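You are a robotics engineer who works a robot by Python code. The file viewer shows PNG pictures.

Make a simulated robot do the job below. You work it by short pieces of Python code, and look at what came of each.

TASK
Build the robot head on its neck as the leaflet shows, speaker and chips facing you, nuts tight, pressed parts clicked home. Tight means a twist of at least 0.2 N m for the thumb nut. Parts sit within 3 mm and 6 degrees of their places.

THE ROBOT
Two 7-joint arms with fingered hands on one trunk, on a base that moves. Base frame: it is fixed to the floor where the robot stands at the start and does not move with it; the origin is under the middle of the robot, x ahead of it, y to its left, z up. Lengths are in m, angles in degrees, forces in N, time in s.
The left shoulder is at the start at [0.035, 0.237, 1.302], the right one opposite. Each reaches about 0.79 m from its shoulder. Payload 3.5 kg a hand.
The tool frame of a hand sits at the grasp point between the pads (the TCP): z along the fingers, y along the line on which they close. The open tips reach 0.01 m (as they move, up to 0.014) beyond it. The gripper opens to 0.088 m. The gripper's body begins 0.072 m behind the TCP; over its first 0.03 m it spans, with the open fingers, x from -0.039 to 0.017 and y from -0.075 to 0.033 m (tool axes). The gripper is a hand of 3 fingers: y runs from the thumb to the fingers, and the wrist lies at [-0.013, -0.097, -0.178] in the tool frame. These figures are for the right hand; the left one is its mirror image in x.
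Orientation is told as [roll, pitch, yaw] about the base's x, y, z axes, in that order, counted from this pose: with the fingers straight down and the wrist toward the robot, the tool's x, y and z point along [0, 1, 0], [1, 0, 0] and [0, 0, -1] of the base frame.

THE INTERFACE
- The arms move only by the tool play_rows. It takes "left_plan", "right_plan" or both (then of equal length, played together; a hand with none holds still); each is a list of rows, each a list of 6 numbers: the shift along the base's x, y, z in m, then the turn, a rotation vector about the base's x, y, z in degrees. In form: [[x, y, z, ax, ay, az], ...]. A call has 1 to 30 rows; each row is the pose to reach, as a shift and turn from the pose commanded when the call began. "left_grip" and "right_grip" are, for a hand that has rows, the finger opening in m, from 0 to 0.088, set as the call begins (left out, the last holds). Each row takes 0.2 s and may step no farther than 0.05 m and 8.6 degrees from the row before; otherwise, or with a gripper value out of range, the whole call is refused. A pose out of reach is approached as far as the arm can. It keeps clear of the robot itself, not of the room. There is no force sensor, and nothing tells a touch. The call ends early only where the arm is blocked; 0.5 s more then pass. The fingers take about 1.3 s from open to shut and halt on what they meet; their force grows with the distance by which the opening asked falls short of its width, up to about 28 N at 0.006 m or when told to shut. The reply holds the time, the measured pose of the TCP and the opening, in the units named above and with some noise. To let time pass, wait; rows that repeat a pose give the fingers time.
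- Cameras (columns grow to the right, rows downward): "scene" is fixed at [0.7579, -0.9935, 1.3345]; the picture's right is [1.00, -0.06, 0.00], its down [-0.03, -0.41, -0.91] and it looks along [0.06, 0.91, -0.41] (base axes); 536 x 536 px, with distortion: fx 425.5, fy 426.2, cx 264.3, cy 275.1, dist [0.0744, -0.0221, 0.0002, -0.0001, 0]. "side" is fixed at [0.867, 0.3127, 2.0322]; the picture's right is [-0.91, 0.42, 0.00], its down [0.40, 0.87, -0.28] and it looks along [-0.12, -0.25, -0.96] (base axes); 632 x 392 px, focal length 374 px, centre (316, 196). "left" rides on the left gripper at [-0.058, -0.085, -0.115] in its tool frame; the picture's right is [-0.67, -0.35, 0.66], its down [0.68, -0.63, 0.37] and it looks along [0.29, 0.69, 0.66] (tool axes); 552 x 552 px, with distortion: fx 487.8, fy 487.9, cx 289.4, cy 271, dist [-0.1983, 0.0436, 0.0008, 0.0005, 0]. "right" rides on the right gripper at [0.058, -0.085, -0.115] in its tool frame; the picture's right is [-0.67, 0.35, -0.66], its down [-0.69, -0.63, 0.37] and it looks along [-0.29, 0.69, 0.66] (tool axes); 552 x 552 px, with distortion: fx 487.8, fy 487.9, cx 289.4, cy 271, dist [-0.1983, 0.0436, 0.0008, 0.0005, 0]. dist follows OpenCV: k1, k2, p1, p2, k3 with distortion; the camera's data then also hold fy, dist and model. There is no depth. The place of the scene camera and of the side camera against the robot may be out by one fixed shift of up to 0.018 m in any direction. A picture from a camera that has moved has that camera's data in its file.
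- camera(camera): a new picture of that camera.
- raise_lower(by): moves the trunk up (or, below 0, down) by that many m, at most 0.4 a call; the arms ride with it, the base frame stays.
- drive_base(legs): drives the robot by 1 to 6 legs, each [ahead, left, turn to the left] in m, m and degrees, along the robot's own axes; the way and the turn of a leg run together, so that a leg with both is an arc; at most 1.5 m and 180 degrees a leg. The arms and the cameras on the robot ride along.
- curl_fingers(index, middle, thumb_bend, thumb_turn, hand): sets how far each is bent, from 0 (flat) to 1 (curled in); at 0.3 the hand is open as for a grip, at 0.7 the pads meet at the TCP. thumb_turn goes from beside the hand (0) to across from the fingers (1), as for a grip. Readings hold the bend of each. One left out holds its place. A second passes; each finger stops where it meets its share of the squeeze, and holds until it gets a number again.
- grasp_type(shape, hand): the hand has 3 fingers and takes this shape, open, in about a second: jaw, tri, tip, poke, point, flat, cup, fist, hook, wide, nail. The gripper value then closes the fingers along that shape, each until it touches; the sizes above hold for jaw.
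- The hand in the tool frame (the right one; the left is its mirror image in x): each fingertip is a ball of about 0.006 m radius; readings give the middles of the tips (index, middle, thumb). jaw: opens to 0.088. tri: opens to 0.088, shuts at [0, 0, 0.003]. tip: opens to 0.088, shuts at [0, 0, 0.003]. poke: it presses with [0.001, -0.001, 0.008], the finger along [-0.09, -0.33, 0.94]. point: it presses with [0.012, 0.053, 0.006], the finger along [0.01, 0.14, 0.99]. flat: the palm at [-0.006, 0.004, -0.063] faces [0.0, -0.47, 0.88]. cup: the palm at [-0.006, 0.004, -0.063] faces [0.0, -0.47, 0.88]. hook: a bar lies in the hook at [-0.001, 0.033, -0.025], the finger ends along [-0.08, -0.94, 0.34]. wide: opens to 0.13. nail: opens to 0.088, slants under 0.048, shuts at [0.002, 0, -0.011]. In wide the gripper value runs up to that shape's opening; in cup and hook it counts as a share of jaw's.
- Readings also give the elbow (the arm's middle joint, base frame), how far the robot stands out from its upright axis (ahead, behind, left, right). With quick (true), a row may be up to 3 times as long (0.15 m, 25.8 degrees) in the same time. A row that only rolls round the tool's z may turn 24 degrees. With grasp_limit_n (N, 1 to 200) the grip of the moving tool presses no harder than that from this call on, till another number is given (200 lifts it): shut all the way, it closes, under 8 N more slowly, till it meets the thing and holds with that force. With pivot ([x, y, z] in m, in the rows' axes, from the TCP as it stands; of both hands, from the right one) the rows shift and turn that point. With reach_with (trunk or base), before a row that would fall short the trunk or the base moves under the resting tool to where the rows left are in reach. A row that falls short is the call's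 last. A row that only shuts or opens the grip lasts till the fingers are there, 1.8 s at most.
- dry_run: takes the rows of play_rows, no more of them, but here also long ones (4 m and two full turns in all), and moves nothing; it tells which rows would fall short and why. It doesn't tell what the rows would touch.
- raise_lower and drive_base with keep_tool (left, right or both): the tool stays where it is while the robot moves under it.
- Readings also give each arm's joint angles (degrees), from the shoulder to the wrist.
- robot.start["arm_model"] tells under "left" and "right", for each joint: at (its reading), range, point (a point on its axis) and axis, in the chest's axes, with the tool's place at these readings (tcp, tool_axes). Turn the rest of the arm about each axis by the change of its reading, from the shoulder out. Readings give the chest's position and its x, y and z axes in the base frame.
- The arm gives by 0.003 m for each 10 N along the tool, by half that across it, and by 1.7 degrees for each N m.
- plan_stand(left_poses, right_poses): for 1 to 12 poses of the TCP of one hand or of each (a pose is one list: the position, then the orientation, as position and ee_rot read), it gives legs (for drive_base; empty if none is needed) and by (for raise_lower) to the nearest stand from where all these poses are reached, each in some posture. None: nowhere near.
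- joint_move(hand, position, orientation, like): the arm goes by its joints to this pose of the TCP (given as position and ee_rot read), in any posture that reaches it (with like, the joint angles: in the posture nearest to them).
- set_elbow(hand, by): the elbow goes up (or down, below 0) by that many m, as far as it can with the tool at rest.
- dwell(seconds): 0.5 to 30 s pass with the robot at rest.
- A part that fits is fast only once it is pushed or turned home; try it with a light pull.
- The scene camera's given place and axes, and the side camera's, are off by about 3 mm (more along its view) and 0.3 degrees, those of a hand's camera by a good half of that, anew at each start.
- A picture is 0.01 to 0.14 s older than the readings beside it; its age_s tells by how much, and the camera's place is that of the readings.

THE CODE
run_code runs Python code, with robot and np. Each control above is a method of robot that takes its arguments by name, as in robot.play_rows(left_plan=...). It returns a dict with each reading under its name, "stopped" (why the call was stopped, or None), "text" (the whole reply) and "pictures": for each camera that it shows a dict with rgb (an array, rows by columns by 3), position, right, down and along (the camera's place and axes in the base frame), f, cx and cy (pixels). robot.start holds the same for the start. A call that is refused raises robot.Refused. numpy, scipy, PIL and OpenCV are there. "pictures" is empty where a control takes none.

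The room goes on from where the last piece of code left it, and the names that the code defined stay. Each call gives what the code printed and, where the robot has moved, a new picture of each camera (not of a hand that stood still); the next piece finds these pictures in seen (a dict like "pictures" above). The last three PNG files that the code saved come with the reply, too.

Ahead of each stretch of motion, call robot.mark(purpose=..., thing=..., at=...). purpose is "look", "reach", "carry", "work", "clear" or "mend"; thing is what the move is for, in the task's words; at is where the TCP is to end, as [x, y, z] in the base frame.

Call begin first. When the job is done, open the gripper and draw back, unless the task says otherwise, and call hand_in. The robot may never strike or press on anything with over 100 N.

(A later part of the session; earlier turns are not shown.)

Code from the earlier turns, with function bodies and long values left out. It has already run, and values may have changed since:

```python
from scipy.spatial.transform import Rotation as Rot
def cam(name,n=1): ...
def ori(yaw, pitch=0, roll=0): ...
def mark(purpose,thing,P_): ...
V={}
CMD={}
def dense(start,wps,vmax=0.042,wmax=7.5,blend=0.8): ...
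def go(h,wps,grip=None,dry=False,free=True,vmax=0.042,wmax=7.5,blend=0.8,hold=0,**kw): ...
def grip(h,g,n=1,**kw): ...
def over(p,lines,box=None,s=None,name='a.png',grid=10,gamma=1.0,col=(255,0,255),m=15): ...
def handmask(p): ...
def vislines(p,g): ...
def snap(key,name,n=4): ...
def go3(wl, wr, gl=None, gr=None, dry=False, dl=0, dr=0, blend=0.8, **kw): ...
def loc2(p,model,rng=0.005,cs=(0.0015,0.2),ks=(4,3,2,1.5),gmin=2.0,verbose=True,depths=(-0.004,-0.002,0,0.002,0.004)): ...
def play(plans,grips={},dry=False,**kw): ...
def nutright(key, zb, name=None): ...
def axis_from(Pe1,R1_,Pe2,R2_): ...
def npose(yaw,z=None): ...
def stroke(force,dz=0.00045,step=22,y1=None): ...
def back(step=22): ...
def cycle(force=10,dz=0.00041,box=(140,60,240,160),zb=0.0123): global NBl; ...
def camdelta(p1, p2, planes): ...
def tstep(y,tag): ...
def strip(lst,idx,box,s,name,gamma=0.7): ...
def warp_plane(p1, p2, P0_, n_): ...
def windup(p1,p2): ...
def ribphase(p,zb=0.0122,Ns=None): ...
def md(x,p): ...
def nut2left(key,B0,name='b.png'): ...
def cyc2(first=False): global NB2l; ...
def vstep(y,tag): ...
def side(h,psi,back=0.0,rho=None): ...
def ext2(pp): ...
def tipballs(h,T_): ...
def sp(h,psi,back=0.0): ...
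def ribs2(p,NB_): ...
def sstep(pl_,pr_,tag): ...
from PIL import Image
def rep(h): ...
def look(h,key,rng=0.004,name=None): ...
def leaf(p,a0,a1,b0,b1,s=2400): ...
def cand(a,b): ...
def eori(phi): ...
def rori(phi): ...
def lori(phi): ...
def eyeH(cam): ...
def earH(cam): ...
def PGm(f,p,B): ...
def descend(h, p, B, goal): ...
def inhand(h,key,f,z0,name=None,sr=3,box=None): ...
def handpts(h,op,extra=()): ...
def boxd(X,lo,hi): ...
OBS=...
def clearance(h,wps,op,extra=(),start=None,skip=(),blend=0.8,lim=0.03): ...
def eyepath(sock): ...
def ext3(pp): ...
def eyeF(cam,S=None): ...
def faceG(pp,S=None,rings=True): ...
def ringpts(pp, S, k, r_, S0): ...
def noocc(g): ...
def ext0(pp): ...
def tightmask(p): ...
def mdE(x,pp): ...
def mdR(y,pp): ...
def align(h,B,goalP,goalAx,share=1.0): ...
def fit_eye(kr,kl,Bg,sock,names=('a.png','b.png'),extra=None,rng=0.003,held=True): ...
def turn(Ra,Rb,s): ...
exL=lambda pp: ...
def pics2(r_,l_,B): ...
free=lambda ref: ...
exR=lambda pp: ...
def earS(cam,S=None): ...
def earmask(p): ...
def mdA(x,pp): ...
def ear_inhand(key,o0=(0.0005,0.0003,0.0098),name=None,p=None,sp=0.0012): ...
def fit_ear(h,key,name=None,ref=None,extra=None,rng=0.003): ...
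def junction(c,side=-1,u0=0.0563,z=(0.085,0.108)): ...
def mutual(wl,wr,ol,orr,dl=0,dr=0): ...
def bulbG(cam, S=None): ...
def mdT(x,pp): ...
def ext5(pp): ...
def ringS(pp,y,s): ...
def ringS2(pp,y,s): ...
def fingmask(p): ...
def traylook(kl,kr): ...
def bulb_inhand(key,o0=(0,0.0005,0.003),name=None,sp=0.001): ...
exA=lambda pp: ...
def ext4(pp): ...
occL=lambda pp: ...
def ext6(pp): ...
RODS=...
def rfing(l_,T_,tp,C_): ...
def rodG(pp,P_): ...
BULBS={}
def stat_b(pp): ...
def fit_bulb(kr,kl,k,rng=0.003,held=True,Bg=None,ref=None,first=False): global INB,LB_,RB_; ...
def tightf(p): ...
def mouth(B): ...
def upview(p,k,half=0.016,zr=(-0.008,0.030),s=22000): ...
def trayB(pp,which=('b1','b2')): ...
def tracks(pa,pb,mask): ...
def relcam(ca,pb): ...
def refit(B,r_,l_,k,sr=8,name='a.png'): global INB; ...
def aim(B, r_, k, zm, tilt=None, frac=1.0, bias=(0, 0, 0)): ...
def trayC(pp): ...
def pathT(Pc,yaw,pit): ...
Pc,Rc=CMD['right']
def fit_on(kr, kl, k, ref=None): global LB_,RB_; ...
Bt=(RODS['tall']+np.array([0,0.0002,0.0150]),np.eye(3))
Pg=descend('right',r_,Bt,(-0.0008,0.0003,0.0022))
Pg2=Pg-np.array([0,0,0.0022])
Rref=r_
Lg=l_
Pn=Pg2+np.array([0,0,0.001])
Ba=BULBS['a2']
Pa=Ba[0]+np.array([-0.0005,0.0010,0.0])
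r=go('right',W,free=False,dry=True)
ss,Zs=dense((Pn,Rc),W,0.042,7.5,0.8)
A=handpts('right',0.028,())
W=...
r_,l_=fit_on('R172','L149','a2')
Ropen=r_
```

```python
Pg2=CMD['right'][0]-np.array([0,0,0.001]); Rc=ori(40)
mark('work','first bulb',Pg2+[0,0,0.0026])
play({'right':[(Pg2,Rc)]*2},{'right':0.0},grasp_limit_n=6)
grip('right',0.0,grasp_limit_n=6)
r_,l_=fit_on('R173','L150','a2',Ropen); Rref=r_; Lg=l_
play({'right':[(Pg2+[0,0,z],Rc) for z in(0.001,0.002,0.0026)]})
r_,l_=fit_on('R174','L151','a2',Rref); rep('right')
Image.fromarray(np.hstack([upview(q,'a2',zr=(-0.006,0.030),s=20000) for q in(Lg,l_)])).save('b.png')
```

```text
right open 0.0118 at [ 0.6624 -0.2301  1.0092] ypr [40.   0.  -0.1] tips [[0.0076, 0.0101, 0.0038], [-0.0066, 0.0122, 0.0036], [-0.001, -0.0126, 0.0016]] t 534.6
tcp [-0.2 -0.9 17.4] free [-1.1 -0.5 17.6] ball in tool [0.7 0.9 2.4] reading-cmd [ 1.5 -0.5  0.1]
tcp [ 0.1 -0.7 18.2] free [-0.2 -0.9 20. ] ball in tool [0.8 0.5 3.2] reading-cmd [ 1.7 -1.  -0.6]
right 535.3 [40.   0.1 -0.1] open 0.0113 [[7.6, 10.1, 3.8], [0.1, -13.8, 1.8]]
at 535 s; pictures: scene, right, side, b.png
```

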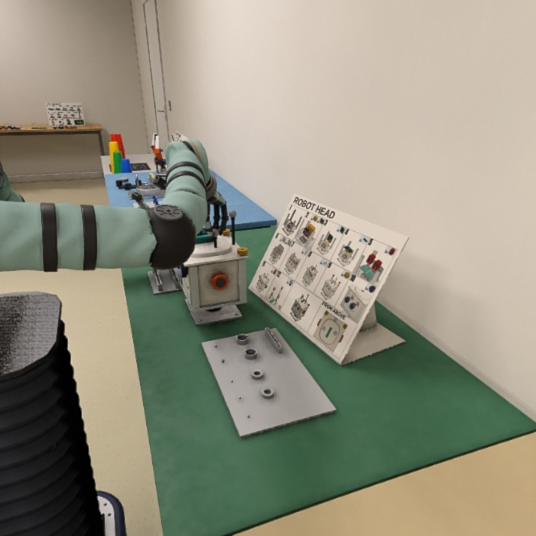

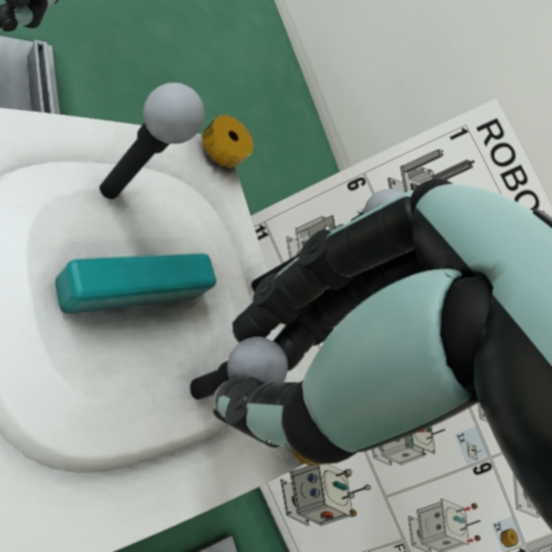

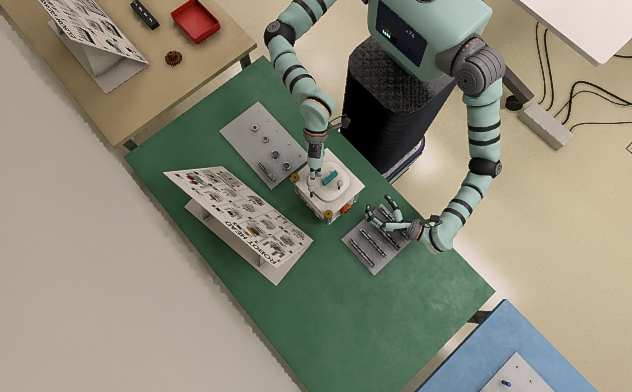

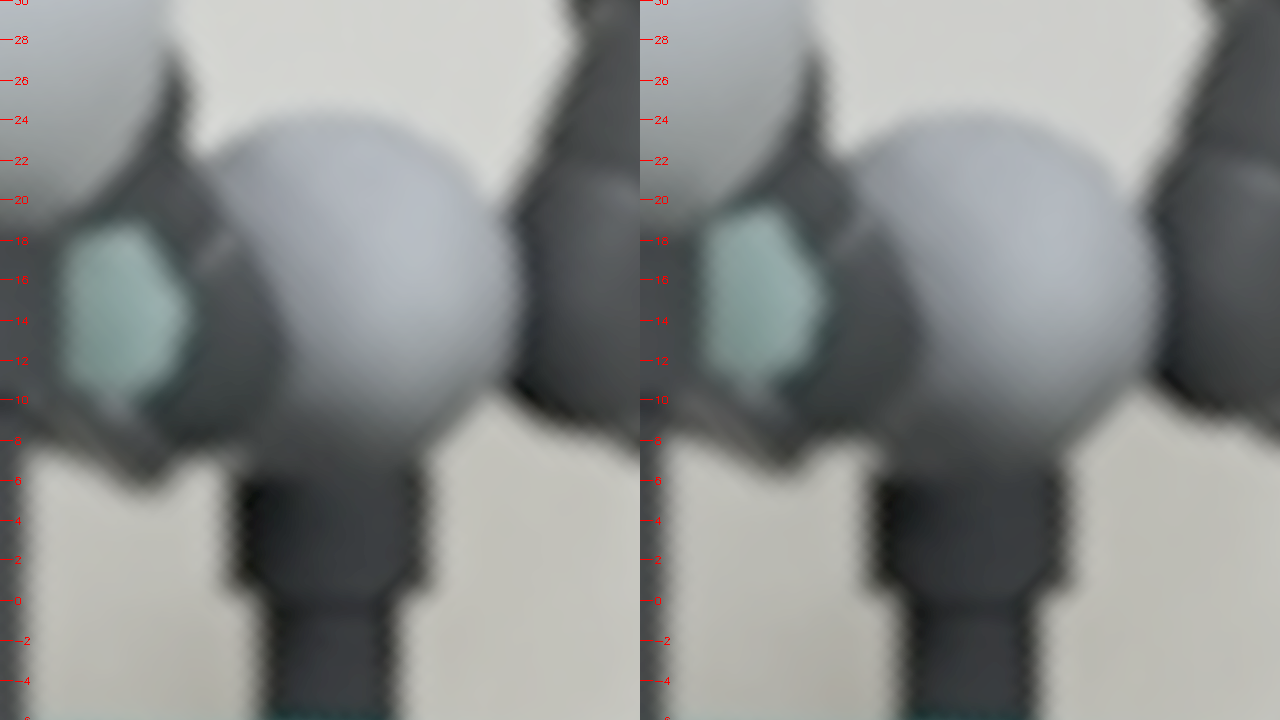

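```python
Pn=Pg2+np.array([0,0,0.001])
WR=[(Pn+[0,0,0.035],Rc,0.014),(np.array([0.60,-0.30,1.05]),ori(40)),(np.array([0.51,-0.36,0.99]),ori(38))]
WL=[(np.array([0.54,0.01,0.98]),ori(-20,0,-90),0.012)]
clearance('right',WR,0.04,start=(Pn,Rc)); clearance('left',WL,0.06)
r=go('right',WR,free=False,dry=True); r=go('left',WL,free=False,dry=True)
```

```text
right clearance {'dome': (0.027, 2, 0.0), 'handle': (0.016, 0, 0.0), 'tall': (0.018, 4, 0.0), 'a2': (0.015, 2, 0.0), 'bulb_a2': (0.005, 2, 0.0), 'bulb_tall': (0.008, 6, 0.0)}
left clearance {}
every row is in reach
right fingertips at the last pose, as now bent (base frame): [[0.591, -0.188, 0.986], [0.605, -0.195, 0.987], [0.584, -0.212, 0.988]]
every row is in reach
left fingertips at the last pose, as now bent (base frame): [[0.545, 0.158, 0.988], [0.545, 0.158, 0.973], [0.483, 0.162, 0.98]]
at 535 s; pictures: scene, side
```

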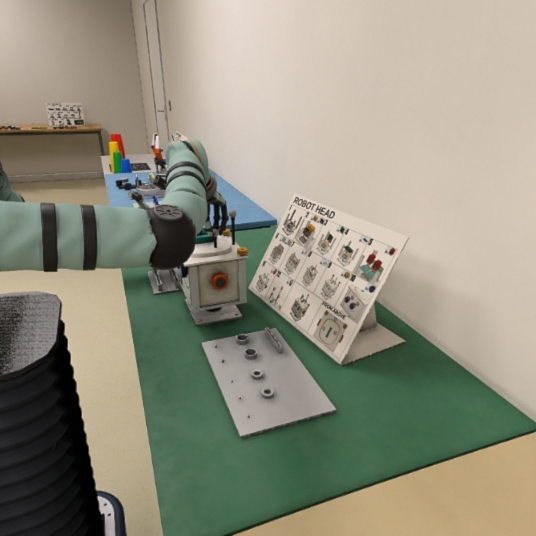

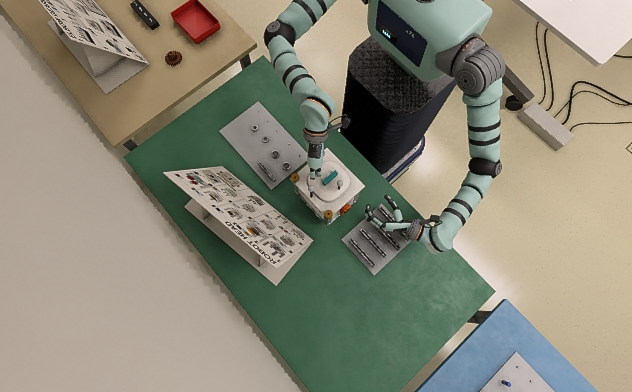

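```python
mark('clear','bulbs',WR[-1][0])
play({'right':[(Pn,Rc)]*3},{'right':0.034},grasp_limit_n=6); rep('right')
r_,l_=fit_on('R175','L152','a2')
Image.fromarray(np.hstack([upview(l_,k,half=0.014,zr=(-0.006,0.028),s=16000) for k in('a2','a1','tall')])).save('b.png')
r=go3(WL,WR,gl=0.06,dry=True); assert 'every row' in r['text'] and 'short' not in r['text']
go3(WL,WR,gl=0.06)
pr=snap('R176','right',8); pl=snap('L153','left',8)
pr['hm']=earmask(pr)|fingmask(pr); pl['hm']=handmask(pl)
rF=loc2(pr,stat_b,0.008); lF=loc2(pl,stat_b,0.008)
over(rF,vislines(rF,stat_b(rF)),name='a.png',gamma=0.7,box=(0,0,552,420),s=2.4)
over(lF,vislines(lF,stat_b(lF)),name='c.png',gamma=0.7,box=(152,60,552,552),s=2.4);
```

```text
right 536.4 [40.   0.  -0.1] open 0.027 [[8.0, 20.3, 4.1], [-0.1, -21.7, 3.7]]
tcp [-0.2 -0.9 18.7] free  ball in tool [0.7 0.9 3.7] reading-cmd [ 1.3 -1.2  1.5]
every row is in reach
left fingertips at the last pose, as now bent (base frame): [[0.545, 0.158, 0.988], [0.545, 0.158, 0.973], [0.483, 0.162, 0.98]]
right fingertips at the last pose, as now bent (base frame): [[0.598, -0.178, 0.986], [0.61, -0.187, 0.986], [0.579, -0.22, 0.987]]
10 rows
left [0.5405 0.011  0.9809] ypr [-20.   -0.1 -90. ] open 0.0589 q [14.0, 40.7, 21.5, 76.2, 164.5, -116.7, 47.8] elb [0.249 0.087 0.951]
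right [ 0.5132 -0.3618  0.9906] ypr [38.1  0.3 -0. ] open 0.032 q [74.8, 44.0, -60.4, 133.4, 82.8, -100.8, 94.2] elb [ 0.474 -0.714  1.124]
t 539.6 base [ 0.1345 -0.3518] 0.9 chest [ 0.1451 -0.3527  1.1694]
right cam shift [-0.2 -0.5 -0.1] in tool [-0.3 -0.5  0.1] rot [-0.34  0.16 -0.1 ] score 0.86
left cam shift [-0.4  0.2 -0.3] in tool [ 0.3 -0.4 -0.1] rot [-0.02  0.2  -0.12] score 0.88
at 540 s; pictures: scene, right, left, side, b.png, a.png, c.png
```

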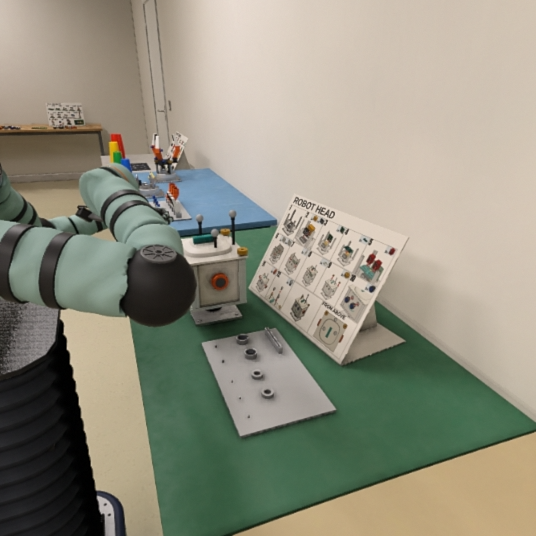

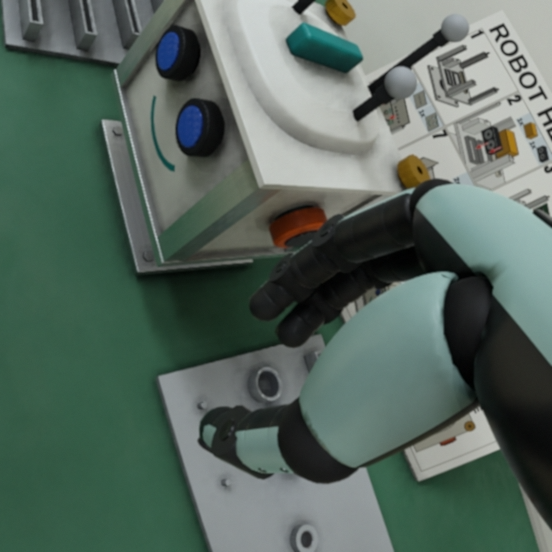

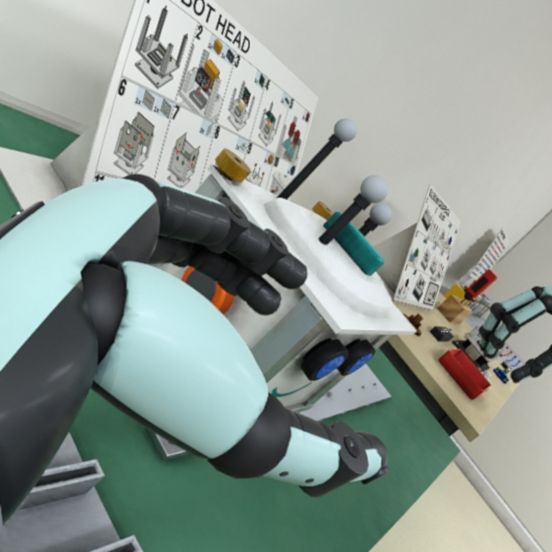

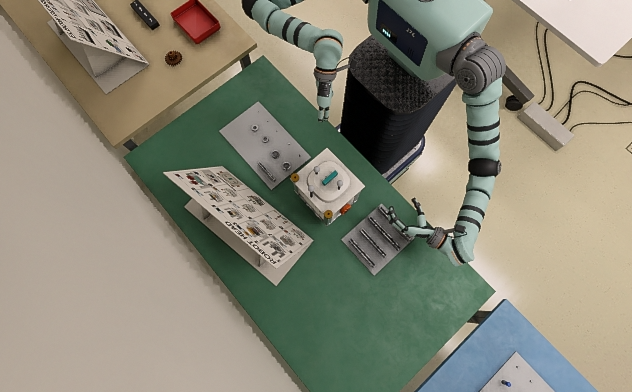

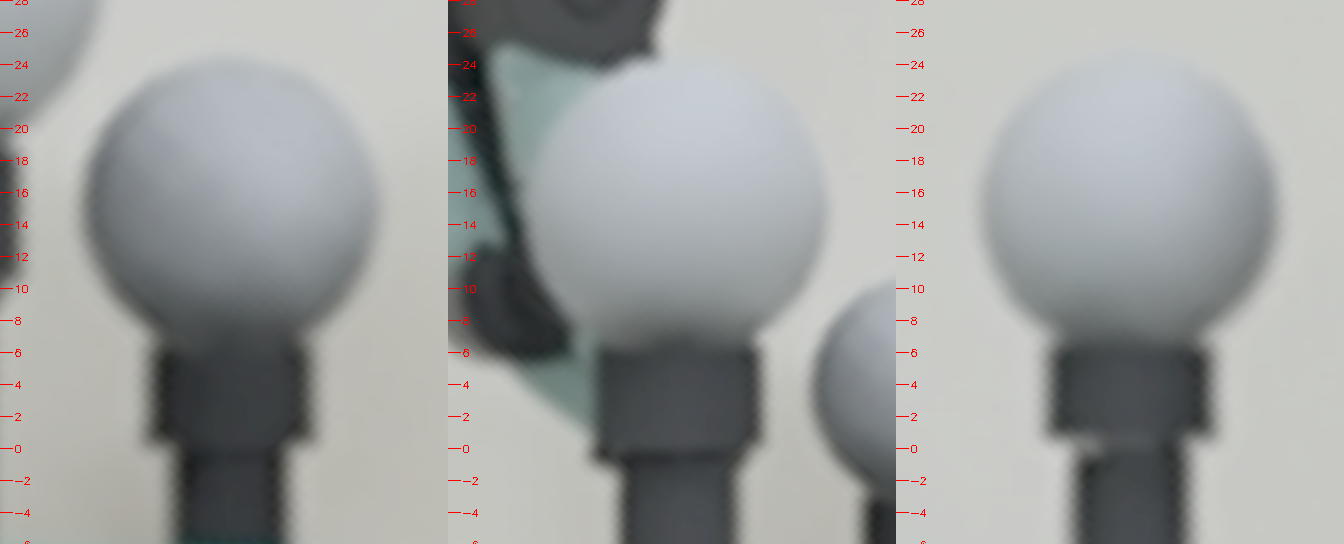

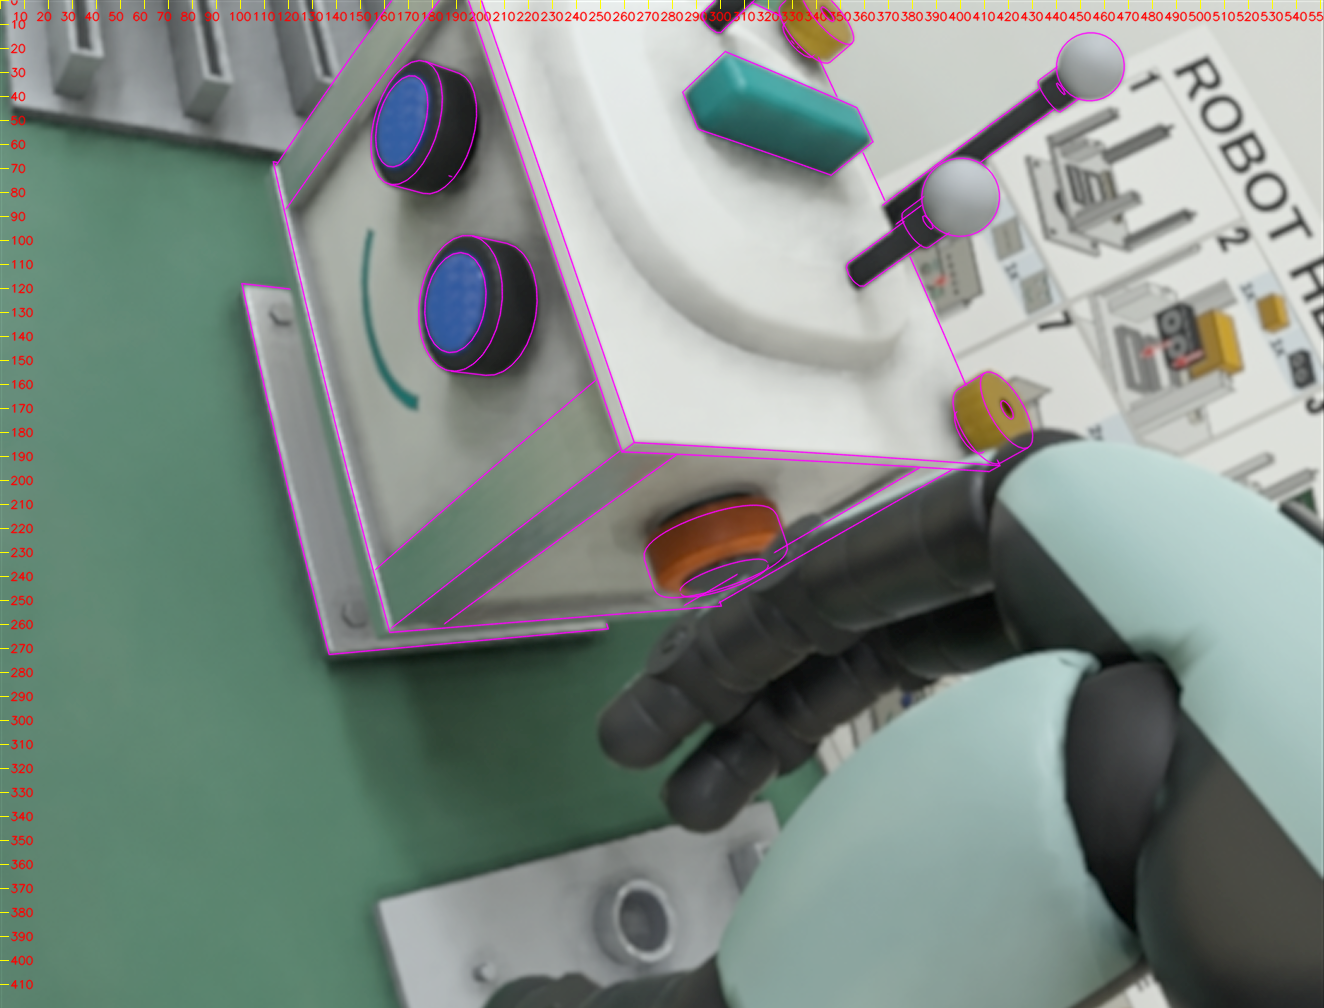

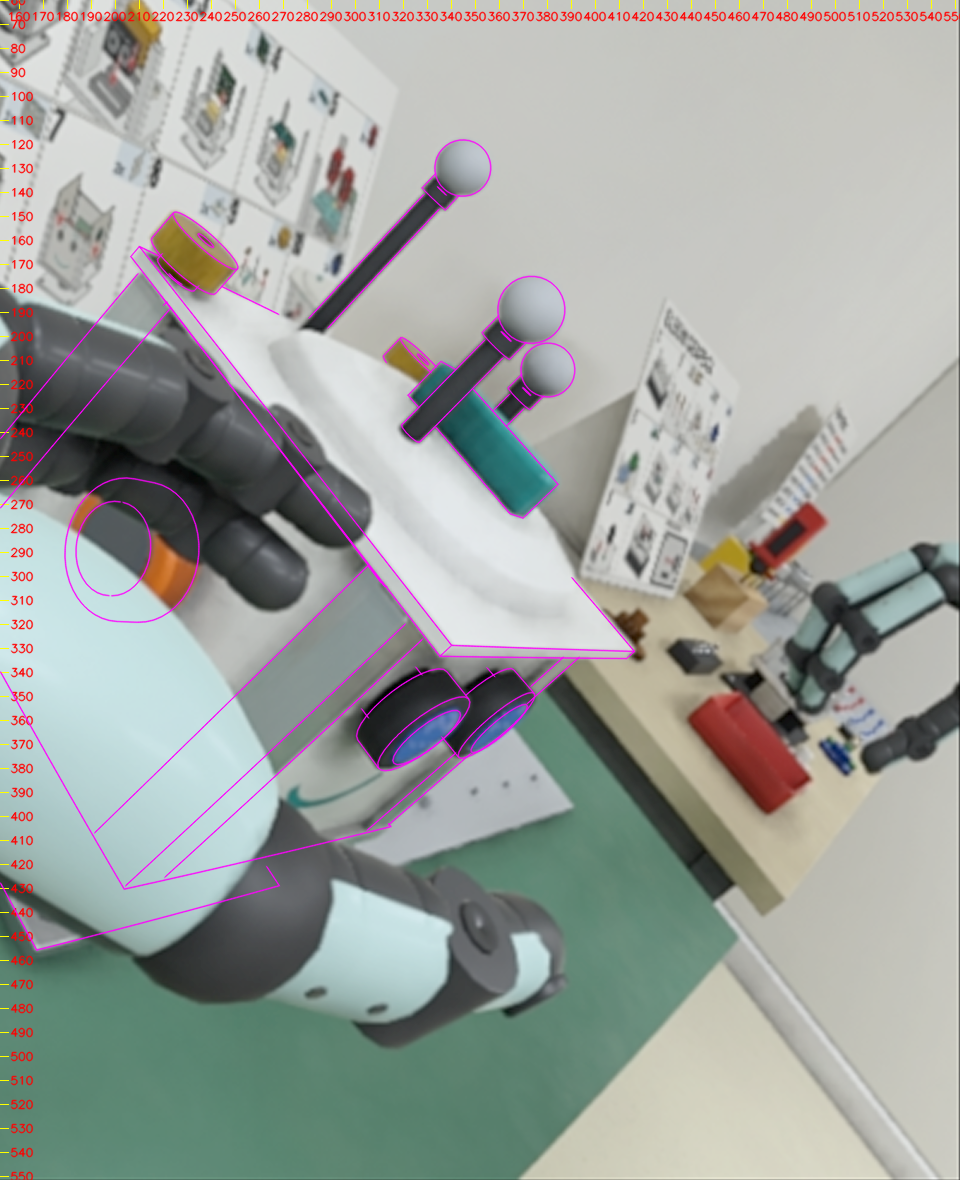

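```python
s0=robot.start['pictures']
ps=cam('scene',4); pd=cam('side',4)
A=np.hstack([np.asarray(s0['scene']['rgb']),ps['rgb']]).astype(np.uint8)
Bm=np.vstack([np.asarray(s0['side']['rgb']),pd['rgb']]).astype(np.uint8)
Image.fromarray(A).resize((1608,804),Image.LANCZOS).save('a.png')
Image.fromarray(Bm).resize((1106,1372),Image.LANCZOS).save('b.png')
q=V['R159']['rgb'][0:200,300:552]; q2=V['R147']['rgb'][0:200,300:552]
Image.fromarray(np.hstack([q,q2]).astype(np.uint8)).resize((1512,600),Image.LANCZOS).save('c.png')
```

```text
at 540 s; pictures: a.png, b.png, c.png
```

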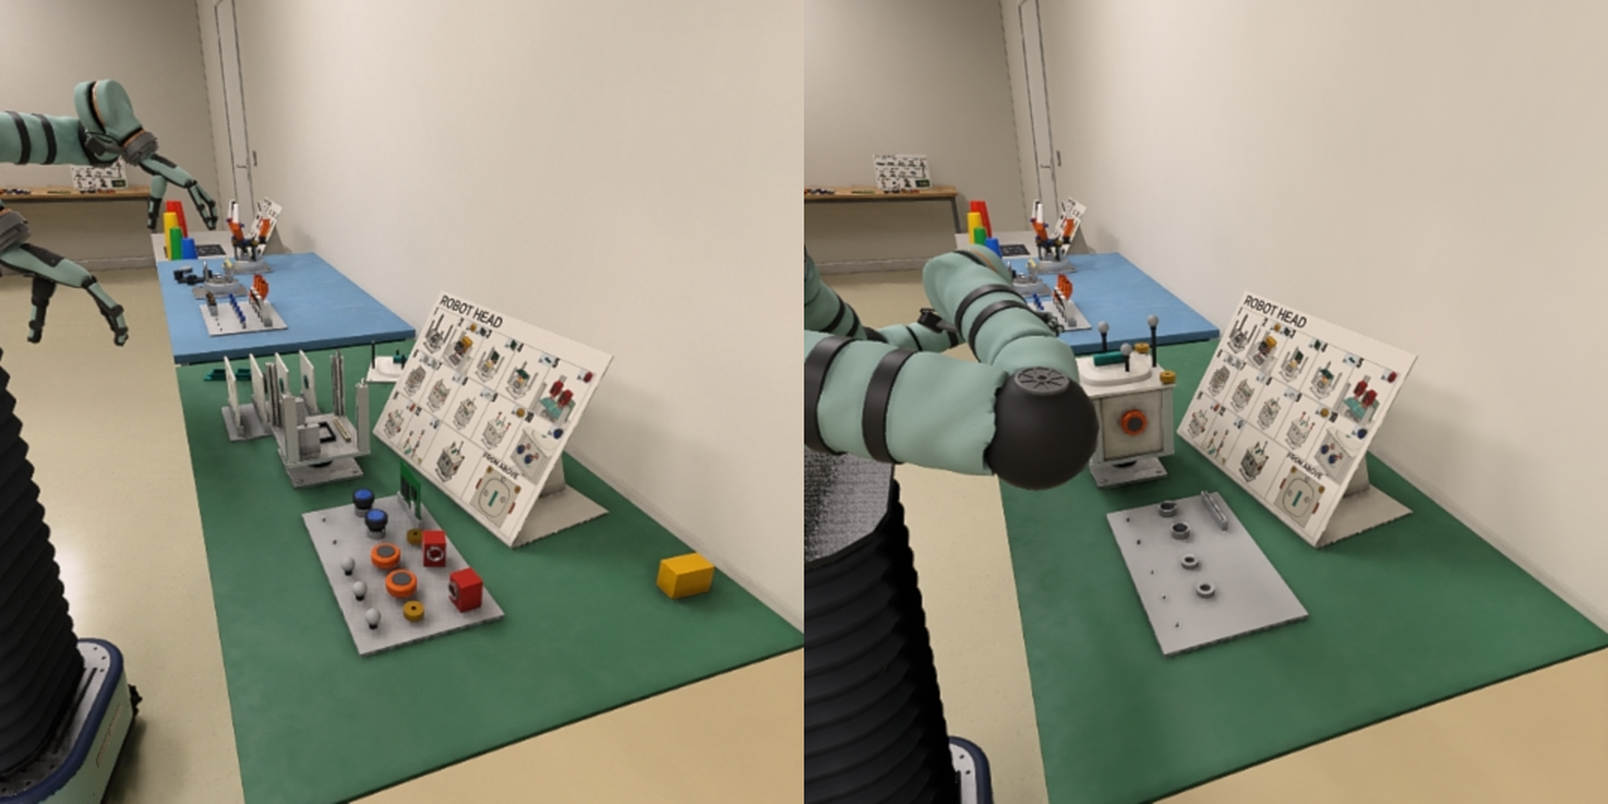

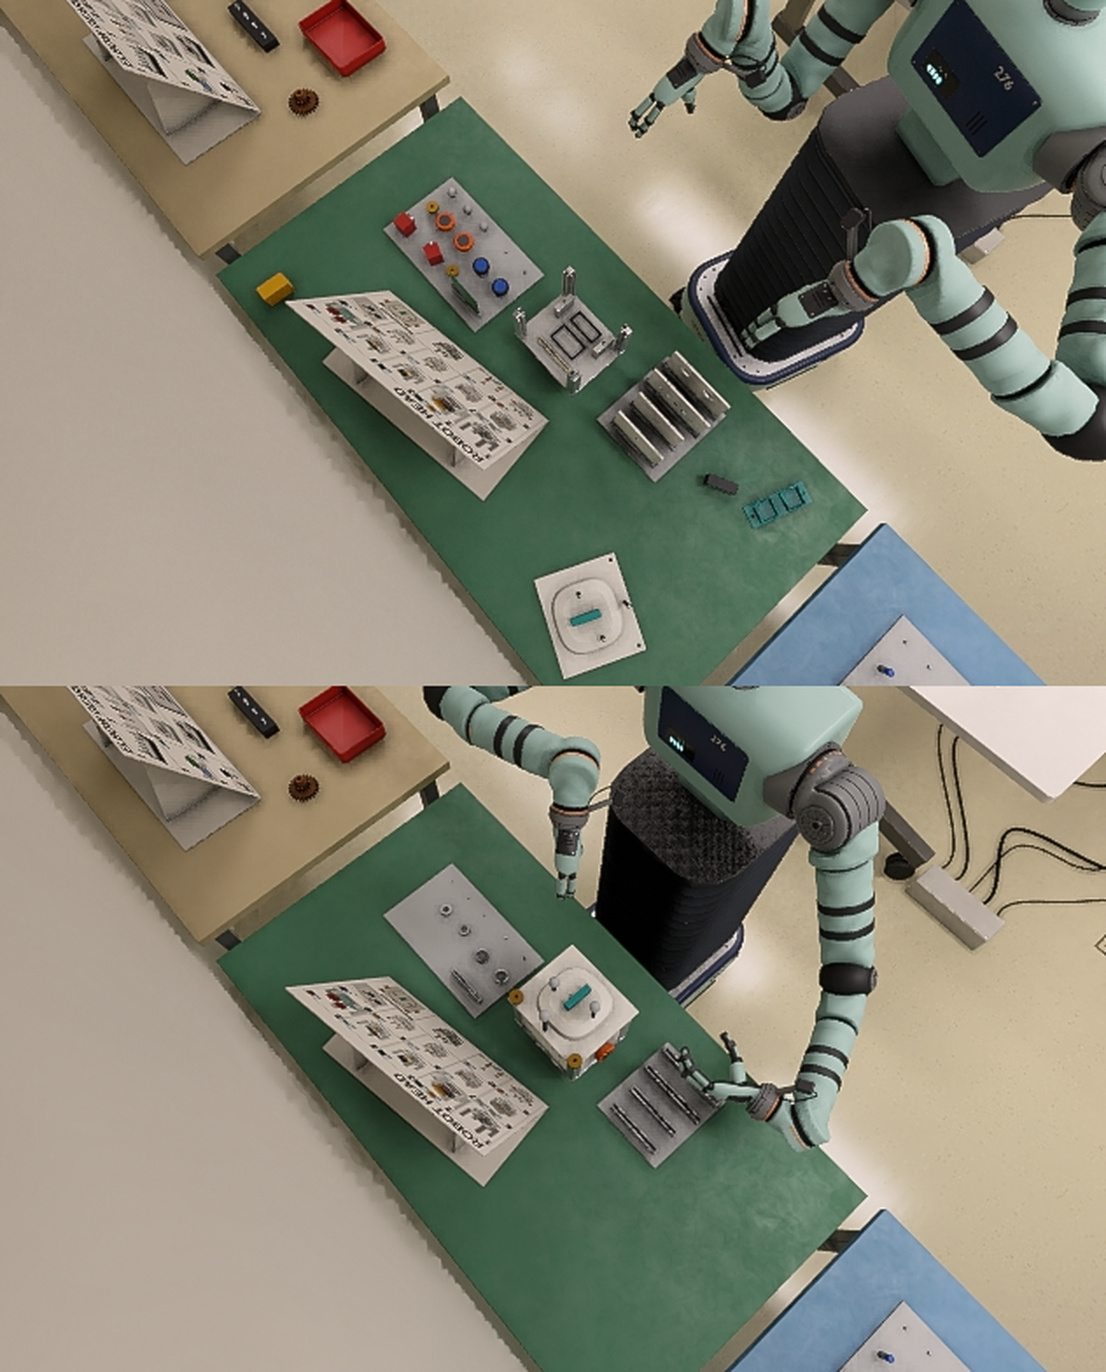

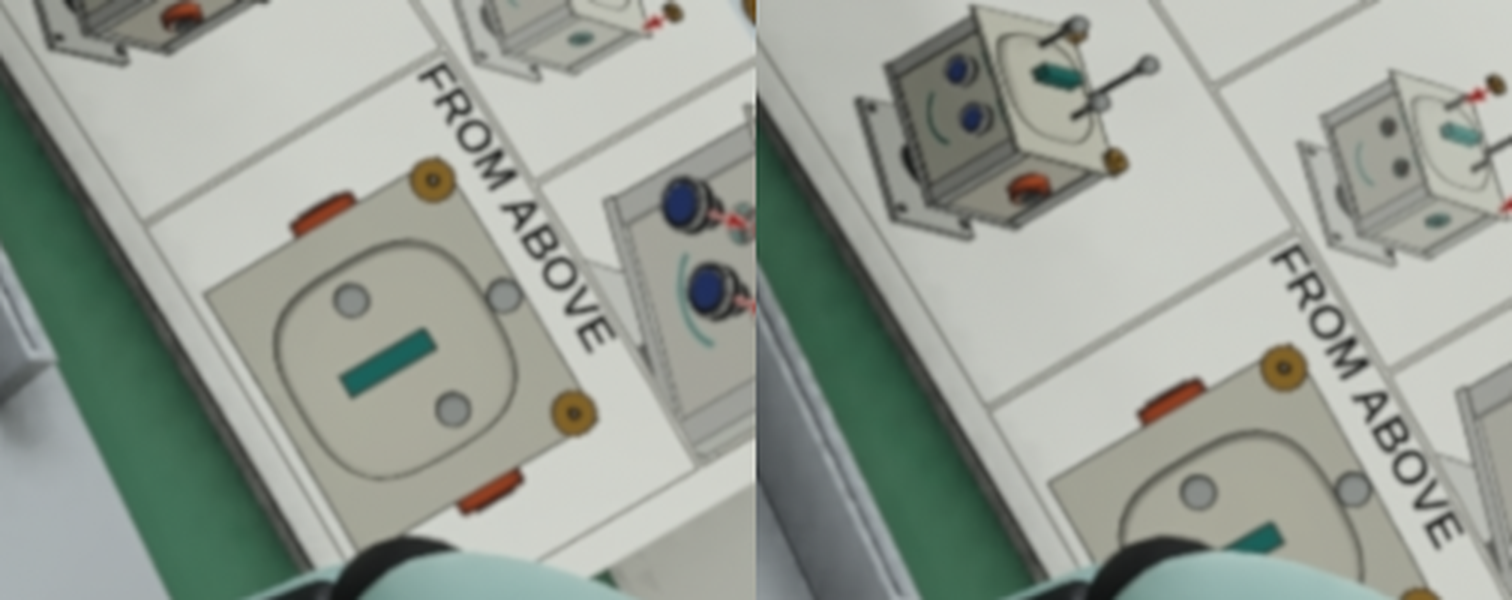

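Request:
hand_in()

```text
Handed in.
```

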